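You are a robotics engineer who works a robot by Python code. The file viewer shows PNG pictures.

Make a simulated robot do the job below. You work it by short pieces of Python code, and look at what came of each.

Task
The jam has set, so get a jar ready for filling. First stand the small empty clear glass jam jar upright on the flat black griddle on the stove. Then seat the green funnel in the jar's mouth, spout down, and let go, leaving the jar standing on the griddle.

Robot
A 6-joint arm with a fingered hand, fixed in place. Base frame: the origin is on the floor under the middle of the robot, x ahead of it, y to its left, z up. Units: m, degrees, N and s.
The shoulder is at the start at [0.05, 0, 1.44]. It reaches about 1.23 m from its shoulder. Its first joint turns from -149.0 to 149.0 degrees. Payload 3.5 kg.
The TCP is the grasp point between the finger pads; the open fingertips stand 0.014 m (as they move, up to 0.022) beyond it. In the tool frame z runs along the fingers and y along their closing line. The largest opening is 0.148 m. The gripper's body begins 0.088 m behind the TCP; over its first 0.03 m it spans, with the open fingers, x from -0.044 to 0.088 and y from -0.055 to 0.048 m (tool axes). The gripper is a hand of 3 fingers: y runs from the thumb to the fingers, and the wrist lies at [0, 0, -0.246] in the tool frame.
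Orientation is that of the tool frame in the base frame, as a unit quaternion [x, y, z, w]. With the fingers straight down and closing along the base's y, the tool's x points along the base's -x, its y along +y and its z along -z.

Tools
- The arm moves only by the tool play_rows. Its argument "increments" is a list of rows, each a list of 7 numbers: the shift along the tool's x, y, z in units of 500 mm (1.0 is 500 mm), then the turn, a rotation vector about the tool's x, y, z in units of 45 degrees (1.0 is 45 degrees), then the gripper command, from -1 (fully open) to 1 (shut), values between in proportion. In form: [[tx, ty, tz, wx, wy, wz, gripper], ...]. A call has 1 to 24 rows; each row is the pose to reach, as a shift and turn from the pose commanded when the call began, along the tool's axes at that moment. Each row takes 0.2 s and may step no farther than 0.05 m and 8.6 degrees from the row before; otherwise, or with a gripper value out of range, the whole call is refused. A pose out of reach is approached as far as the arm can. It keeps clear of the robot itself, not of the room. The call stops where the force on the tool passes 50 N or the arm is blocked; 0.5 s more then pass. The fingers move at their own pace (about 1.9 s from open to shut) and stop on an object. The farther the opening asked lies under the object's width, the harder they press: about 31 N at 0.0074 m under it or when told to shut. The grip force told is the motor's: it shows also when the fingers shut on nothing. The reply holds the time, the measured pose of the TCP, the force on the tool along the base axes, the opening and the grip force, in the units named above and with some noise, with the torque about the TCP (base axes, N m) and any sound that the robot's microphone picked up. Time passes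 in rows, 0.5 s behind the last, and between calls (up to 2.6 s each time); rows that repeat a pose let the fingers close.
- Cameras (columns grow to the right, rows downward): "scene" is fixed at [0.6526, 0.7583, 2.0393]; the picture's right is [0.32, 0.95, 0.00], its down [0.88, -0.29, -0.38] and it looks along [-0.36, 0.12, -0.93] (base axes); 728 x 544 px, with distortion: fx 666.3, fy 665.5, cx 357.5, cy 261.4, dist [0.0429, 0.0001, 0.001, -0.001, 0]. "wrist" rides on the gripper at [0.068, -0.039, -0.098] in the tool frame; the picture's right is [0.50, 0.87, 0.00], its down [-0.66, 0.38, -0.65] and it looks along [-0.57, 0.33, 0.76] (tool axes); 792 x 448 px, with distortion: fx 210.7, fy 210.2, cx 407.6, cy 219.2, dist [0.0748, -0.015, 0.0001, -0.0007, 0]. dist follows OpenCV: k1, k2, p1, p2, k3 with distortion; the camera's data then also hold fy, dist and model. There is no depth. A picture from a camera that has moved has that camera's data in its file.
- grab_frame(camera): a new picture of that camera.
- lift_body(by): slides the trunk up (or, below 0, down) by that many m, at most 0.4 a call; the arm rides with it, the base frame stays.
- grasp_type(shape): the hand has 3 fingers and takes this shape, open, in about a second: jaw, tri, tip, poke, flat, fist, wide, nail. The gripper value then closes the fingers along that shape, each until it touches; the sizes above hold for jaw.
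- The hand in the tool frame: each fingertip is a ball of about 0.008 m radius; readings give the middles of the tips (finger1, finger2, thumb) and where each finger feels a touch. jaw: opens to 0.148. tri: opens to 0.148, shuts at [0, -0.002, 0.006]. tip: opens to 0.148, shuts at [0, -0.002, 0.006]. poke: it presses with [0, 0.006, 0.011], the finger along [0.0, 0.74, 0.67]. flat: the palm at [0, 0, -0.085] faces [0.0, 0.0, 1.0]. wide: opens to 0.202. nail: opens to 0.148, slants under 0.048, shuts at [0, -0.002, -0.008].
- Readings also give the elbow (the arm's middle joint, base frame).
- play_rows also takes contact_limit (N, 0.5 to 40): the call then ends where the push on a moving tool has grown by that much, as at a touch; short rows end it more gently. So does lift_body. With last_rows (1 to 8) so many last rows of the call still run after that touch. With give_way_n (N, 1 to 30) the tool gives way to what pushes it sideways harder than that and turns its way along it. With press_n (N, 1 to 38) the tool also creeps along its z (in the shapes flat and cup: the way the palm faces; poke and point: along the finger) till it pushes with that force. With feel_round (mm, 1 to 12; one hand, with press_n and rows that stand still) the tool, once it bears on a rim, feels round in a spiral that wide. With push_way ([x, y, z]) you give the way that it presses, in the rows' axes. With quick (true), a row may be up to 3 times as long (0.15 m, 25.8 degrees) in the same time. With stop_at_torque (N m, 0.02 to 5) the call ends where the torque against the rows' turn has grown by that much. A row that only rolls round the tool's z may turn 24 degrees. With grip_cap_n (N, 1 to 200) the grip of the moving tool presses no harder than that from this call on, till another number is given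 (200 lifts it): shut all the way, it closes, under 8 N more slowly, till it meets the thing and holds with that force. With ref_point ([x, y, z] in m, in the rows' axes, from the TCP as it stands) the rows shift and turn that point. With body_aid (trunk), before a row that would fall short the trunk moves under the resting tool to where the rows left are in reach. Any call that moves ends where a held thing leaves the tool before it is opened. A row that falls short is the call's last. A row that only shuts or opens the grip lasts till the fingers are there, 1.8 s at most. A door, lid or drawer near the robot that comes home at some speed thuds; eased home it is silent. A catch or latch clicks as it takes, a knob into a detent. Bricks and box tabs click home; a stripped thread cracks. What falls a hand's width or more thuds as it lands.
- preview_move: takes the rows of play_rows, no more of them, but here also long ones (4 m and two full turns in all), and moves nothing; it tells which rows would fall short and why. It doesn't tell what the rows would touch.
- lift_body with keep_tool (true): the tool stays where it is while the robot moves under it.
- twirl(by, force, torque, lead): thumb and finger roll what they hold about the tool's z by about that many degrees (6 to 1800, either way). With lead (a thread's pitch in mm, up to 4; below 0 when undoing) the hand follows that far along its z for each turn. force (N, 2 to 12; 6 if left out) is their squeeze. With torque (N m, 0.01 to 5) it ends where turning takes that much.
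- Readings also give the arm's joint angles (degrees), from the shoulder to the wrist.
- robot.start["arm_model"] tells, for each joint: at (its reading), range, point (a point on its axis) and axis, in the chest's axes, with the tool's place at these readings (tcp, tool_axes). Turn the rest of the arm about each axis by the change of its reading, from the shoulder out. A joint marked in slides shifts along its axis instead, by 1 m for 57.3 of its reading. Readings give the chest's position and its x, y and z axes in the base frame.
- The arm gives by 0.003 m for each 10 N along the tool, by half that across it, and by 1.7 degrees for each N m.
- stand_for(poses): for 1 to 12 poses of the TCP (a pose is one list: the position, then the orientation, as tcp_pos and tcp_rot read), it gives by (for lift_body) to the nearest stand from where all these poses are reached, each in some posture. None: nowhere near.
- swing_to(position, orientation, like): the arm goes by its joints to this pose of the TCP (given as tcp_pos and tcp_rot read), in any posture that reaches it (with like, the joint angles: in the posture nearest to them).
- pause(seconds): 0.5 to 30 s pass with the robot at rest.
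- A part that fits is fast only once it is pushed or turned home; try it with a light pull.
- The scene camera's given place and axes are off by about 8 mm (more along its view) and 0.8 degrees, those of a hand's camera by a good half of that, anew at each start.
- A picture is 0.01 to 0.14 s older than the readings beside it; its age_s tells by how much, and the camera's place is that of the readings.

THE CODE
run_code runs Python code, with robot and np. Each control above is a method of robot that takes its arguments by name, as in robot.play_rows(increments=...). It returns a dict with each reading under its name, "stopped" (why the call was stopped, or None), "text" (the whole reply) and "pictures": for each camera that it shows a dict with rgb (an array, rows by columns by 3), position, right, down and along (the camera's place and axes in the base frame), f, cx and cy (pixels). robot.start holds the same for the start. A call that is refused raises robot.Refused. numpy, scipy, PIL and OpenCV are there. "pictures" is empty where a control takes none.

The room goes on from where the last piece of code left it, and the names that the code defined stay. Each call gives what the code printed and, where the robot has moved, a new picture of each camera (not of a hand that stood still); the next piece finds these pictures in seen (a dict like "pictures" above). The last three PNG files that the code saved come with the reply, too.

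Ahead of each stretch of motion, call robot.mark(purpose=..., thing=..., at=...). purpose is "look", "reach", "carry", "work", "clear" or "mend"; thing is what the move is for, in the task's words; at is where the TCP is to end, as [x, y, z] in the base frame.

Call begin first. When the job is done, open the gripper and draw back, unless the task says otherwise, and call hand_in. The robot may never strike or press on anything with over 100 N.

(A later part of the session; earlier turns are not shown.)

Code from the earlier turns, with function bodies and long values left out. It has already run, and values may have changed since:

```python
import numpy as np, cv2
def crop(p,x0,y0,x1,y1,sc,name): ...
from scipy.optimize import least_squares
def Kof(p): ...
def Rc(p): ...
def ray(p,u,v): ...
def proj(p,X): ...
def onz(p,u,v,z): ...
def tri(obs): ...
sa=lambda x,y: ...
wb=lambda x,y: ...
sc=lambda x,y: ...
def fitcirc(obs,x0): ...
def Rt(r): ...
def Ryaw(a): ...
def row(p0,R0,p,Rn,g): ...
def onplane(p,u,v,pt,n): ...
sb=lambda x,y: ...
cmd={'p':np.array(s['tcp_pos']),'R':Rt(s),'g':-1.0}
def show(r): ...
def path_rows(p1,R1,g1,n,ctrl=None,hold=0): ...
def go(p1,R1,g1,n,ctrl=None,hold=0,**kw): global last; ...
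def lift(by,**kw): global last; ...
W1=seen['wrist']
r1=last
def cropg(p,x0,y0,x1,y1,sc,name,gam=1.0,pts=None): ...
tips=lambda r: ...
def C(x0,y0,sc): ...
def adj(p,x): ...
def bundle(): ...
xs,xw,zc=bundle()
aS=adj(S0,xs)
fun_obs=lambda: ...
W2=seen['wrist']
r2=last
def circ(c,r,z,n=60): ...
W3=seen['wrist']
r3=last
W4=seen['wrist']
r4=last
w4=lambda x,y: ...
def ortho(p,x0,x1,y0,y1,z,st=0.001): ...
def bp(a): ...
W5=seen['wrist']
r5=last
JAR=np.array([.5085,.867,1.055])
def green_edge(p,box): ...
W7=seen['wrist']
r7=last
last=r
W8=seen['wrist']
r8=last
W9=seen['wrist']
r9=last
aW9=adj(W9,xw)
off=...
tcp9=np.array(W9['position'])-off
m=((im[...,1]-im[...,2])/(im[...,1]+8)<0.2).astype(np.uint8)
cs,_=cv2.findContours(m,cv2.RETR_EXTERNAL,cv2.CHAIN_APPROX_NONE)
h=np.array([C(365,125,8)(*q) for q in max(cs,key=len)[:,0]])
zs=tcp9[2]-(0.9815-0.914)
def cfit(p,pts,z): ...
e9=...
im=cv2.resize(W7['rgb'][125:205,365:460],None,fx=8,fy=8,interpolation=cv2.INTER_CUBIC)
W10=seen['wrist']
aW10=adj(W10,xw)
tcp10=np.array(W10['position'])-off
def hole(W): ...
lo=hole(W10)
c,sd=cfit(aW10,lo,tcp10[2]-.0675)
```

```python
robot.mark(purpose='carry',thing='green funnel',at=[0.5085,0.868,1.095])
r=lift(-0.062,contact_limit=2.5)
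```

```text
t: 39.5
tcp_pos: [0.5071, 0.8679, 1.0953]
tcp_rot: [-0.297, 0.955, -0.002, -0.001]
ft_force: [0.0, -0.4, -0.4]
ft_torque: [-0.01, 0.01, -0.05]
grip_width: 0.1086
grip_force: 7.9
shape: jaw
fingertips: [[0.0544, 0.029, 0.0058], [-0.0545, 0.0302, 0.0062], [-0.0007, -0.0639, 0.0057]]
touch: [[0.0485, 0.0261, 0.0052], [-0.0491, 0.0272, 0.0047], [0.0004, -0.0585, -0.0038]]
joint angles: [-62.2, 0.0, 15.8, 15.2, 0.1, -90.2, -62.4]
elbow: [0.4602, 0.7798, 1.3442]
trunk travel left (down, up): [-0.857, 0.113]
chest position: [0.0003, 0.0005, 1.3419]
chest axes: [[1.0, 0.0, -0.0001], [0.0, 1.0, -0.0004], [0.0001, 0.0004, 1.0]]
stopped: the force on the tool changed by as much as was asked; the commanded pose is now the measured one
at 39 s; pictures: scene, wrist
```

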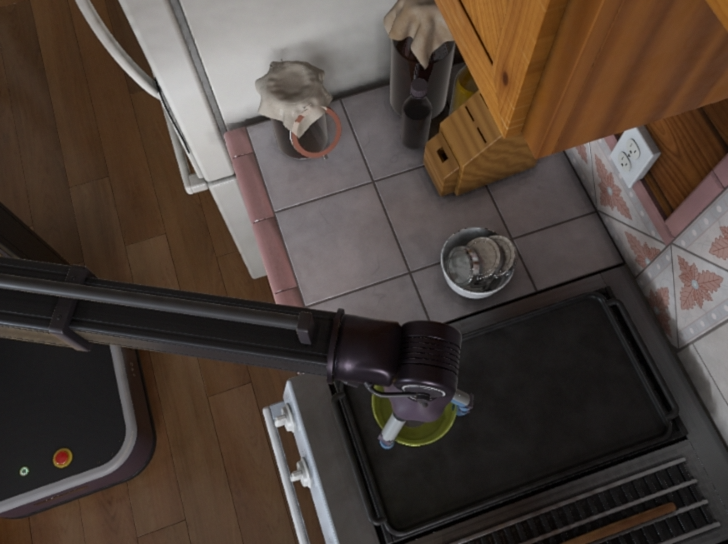

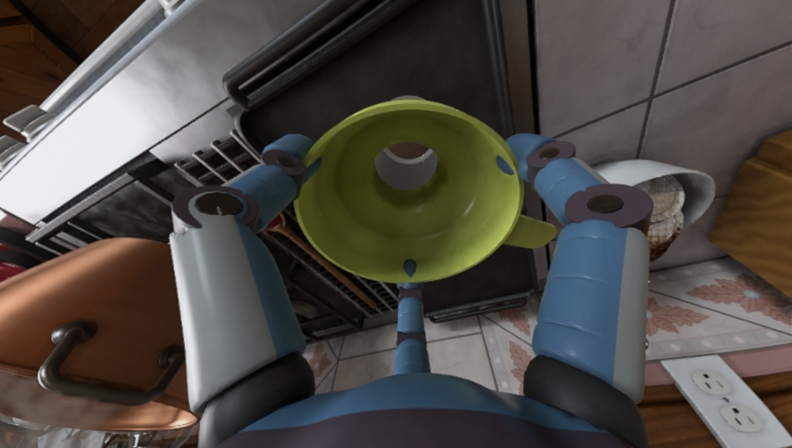

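```python
W11=seen['wrist'];r11=last
robot.mark(purpose='clear',thing='green funnel',at=[0.507,0.868,1.185])
r=robot.play_rows(increments=[[0,0,0,0,0,0,-0.7],[0,0,0,0,0,0,-1.0]]);last=r;cmd['g']=-1.0;show(r)
if r['grip_width']>0.14:
    r=lift(0.09)
```

```text
t: 41.4
tcp_pos: [0.5069, 0.8677, 1.0957]
tcp_rot: [-0.297, 0.955, -0.002, -0.001]
ft_force: [-0.1, 1.1, 0.0]
mean force: [0.03, 0.05, -0.18]
ft_torque: [0.0, 0.01, 0.01]
grip_width: 0.1477
grip_force: 0.2
shape: jaw
fingertips: [[0.0716, 0.0413, 0.0055], [-0.0714, 0.0409, 0.0061], [0.0001, -0.0827, 0.0059]]
joint angles: [-62.2, 0.0, 15.8, 15.2, 0.0, -90.2, -62.4]
elbow: [0.4602, 0.7798, 1.3442]
joints allow a turn about the tool's z of: [230.0, -110.0]
trunk travel left (down, up): [-0.857, 0.113]
chest position: [0.0001, 0.0003, 1.342]
chest axes: [[1.0, 0.0, 0.0], [0.0, 1.0, -0.0002], [0.0, 0.0002, 1.0]]
t: 43.0
tcp_pos: [0.5078, 0.8669, 1.1861]
tcp_rot: [-0.297, 0.955, -0.002, -0.001]
ft_force: [-0.4, 0.1, 0.5]
ft_torque: [-0.06, 0.05, 0.01]
grip_width: 0.1479
grip_force: 0.0
shape: jaw
fingertips: [[0.0716, 0.0413, 0.0055], [-0.0714, 0.0409, 0.0061], [0.0001, -0.0827, 0.0059]]
joint angles: [-62.2, 0.0, 15.8, 15.2, 0.1, -90.2, -62.4]
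elbow: [0.4629, 0.7799, 1.4327]
trunk travel left (down, up): [-0.947, 0.023]
chest position: [0.0007, -0.0007, 1.4311]
chest axes: [[1.0, 0.0, 0.0], [0.0, 1.0, -0.0002], [0.0, 0.0002, 1.0]]
at 43 s; pictures: scene, wrist
```

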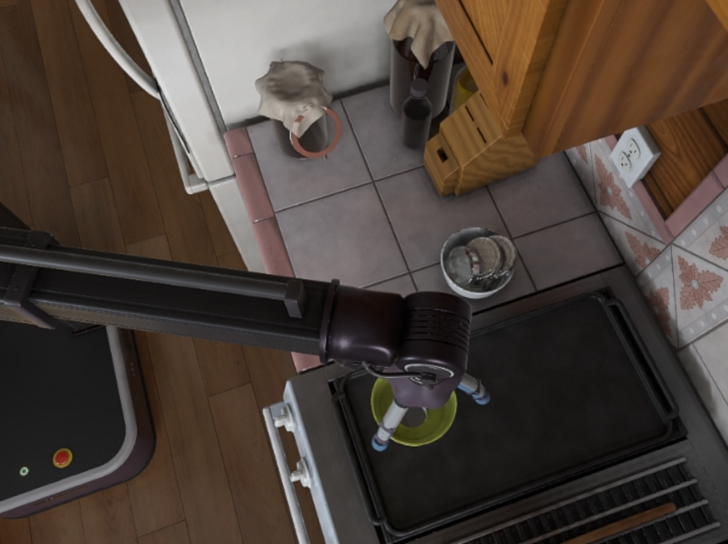

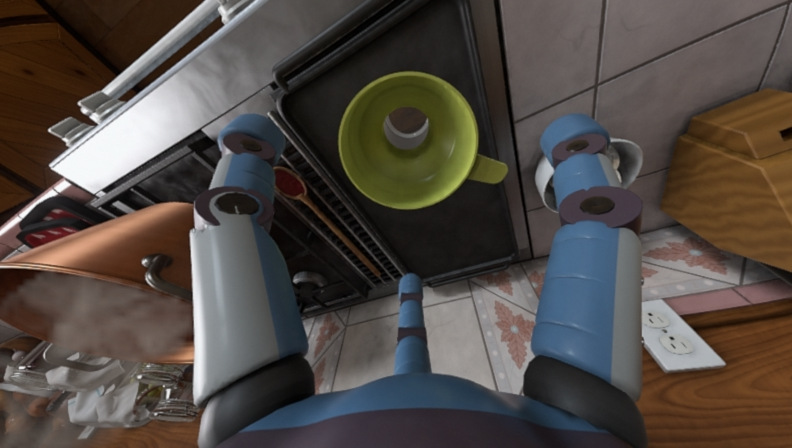

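```python
W12=seen['wrist'];r12=last
cmd['p']=np.array(last['tcp_pos']);cmd['R']=Rt(last);z=cmd['p'][2]
robot.mark(purpose='clear',thing='green funnel',at=[0.40,0.665,z])
r=go([0.40,0.665,z],cmd['R'],-1.0,9)
W13=robot.grab_frame(camera='wrist')['pictures']['wrist'];S13=robot.grab_frame(camera='scene')['pictures']['scene']
aW13=adj(W13,xw);aW12=adj(W12,xw)
rim=circ(JAR,.061,1.102)
cropg(S13,340,340,490,480,7,'a.png',0.8,proj(aS,rim))
u,v=proj(aW13,[*JAR[:2],1.04])[0].astype(int)
cropg(W13,u-90,v-90,u+90,v+80,6,'b.png',0.7,np.r_[proj(aW13,rim),proj(aW13,circ(JAR,.035,.957,30))])
```

```text
t: 45.2
tcp_pos: [0.4008, 0.665, 1.1859]
tcp_rot: [-0.297, 0.955, 0.0, -0.001]
ft_force: [-0.2, -0.1, 0.0]
ft_torque: [-0.01, 0.01, 0.03]
grip_width: 0.1479
grip_force: 0.0
shape: jaw
fingertips: [[0.0716, 0.0413, 0.0055], [-0.0714, 0.0409, 0.0061], [0.0001, -0.0827, 0.0059]]
joint angles: [-62.2, 0.0, 9.3, 8.7, 0.0, -90.1, -62.4]
elbow: [0.3544, 0.5789, 1.431]
joints allow a turn about the tool's z of: [230.0, -110.0]
trunk travel left (down, up): [-0.947, 0.023]
chest position: [0.0002, 0.0003, 1.4327]
chest axes: [[1.0, 0.0, 0.0001], [0.0, 1.0, -0.0002], [-0.0001, 0.0002, 1.0]]
at 45 s; pictures: scene, wrist, a.png, b.png
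```

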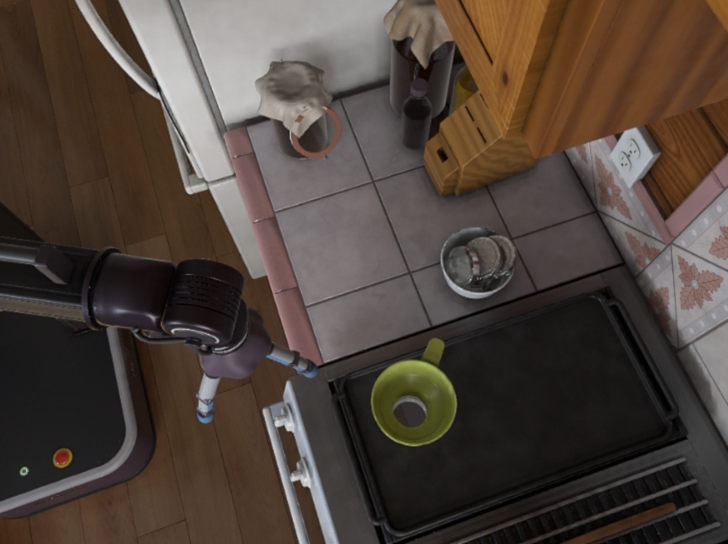

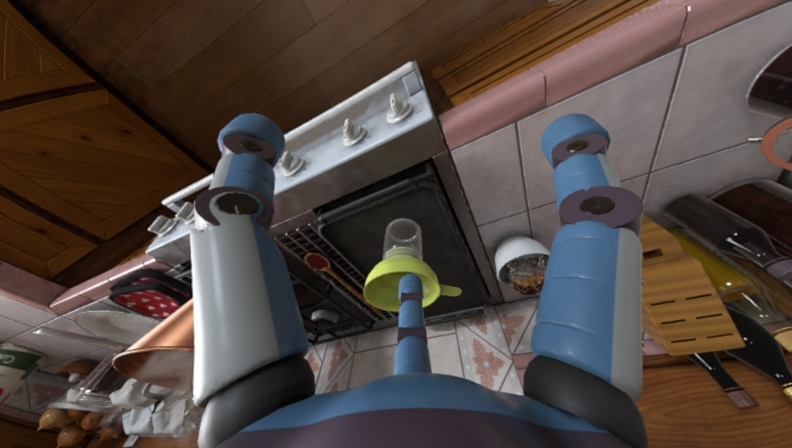

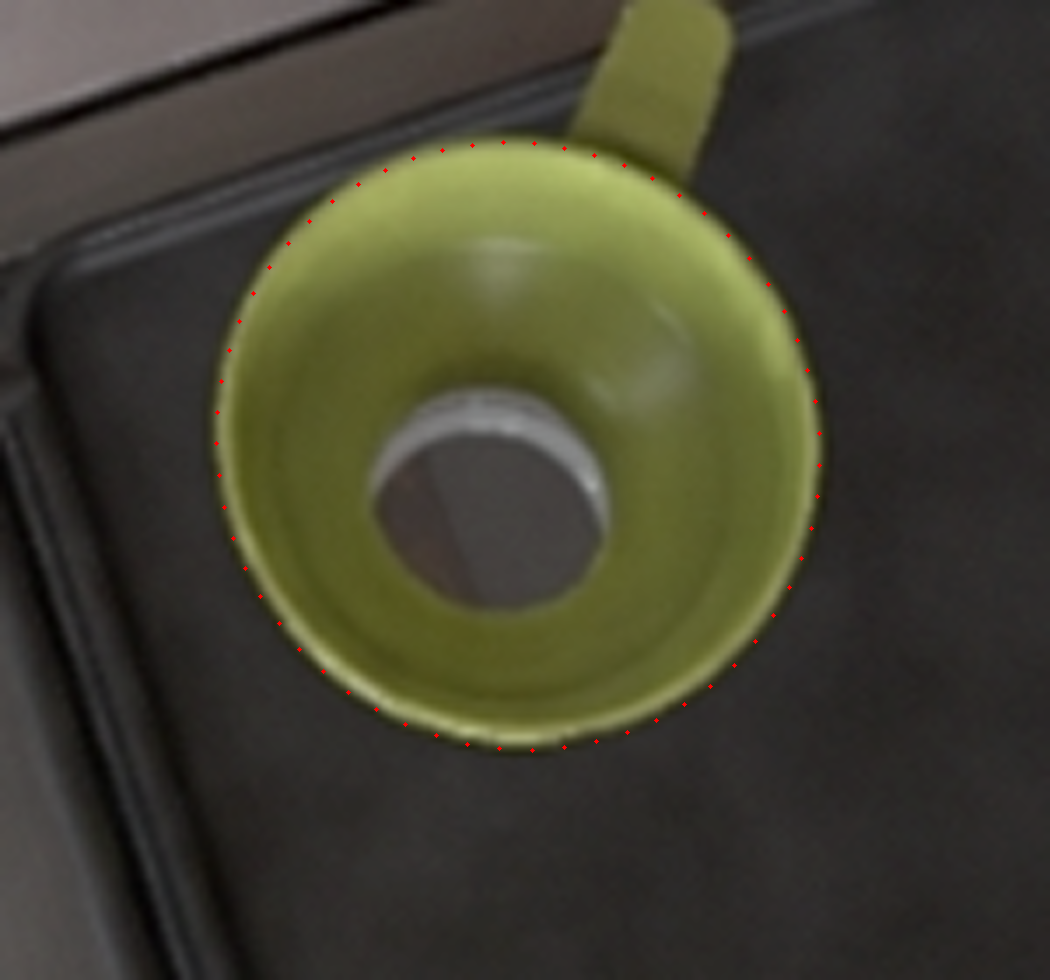

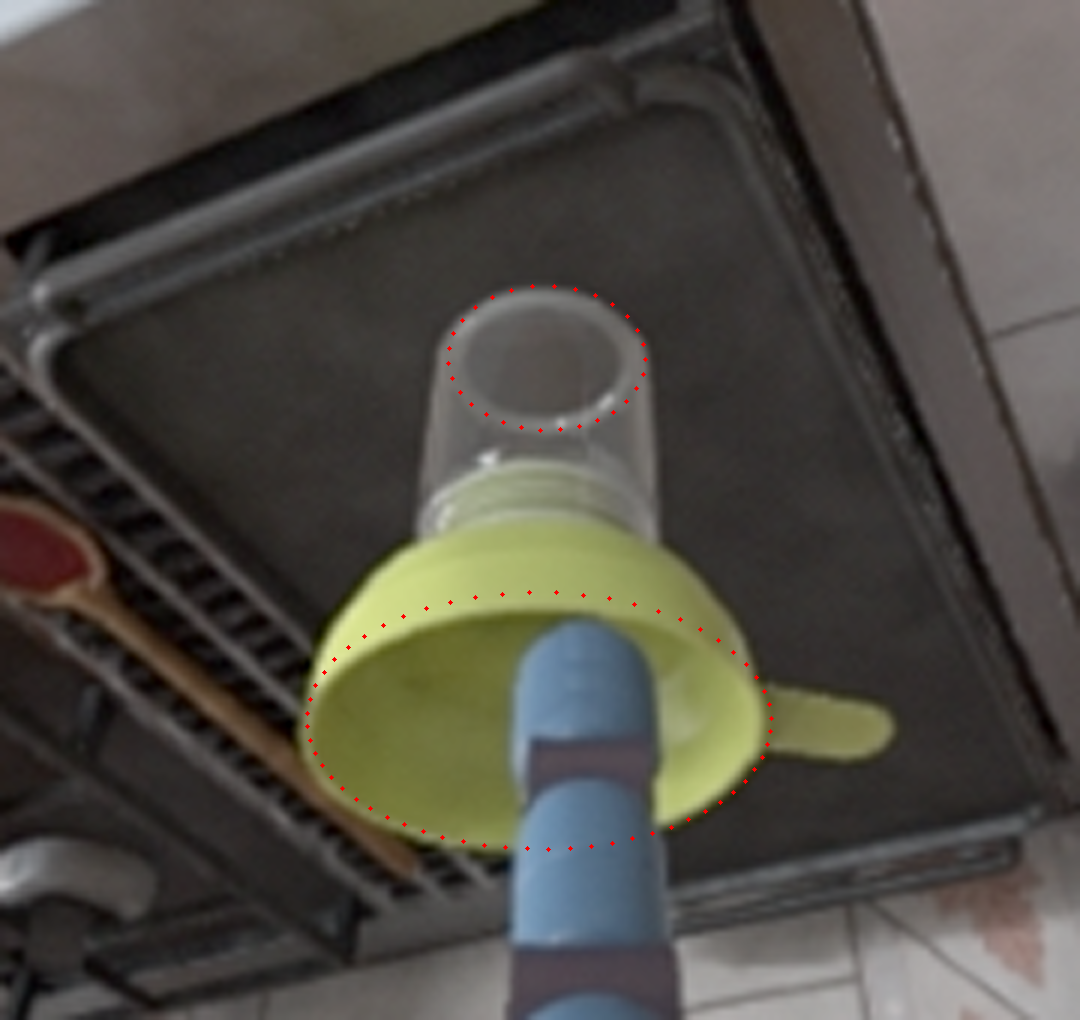

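Request:
hand_in()

```text
Handed in.
```

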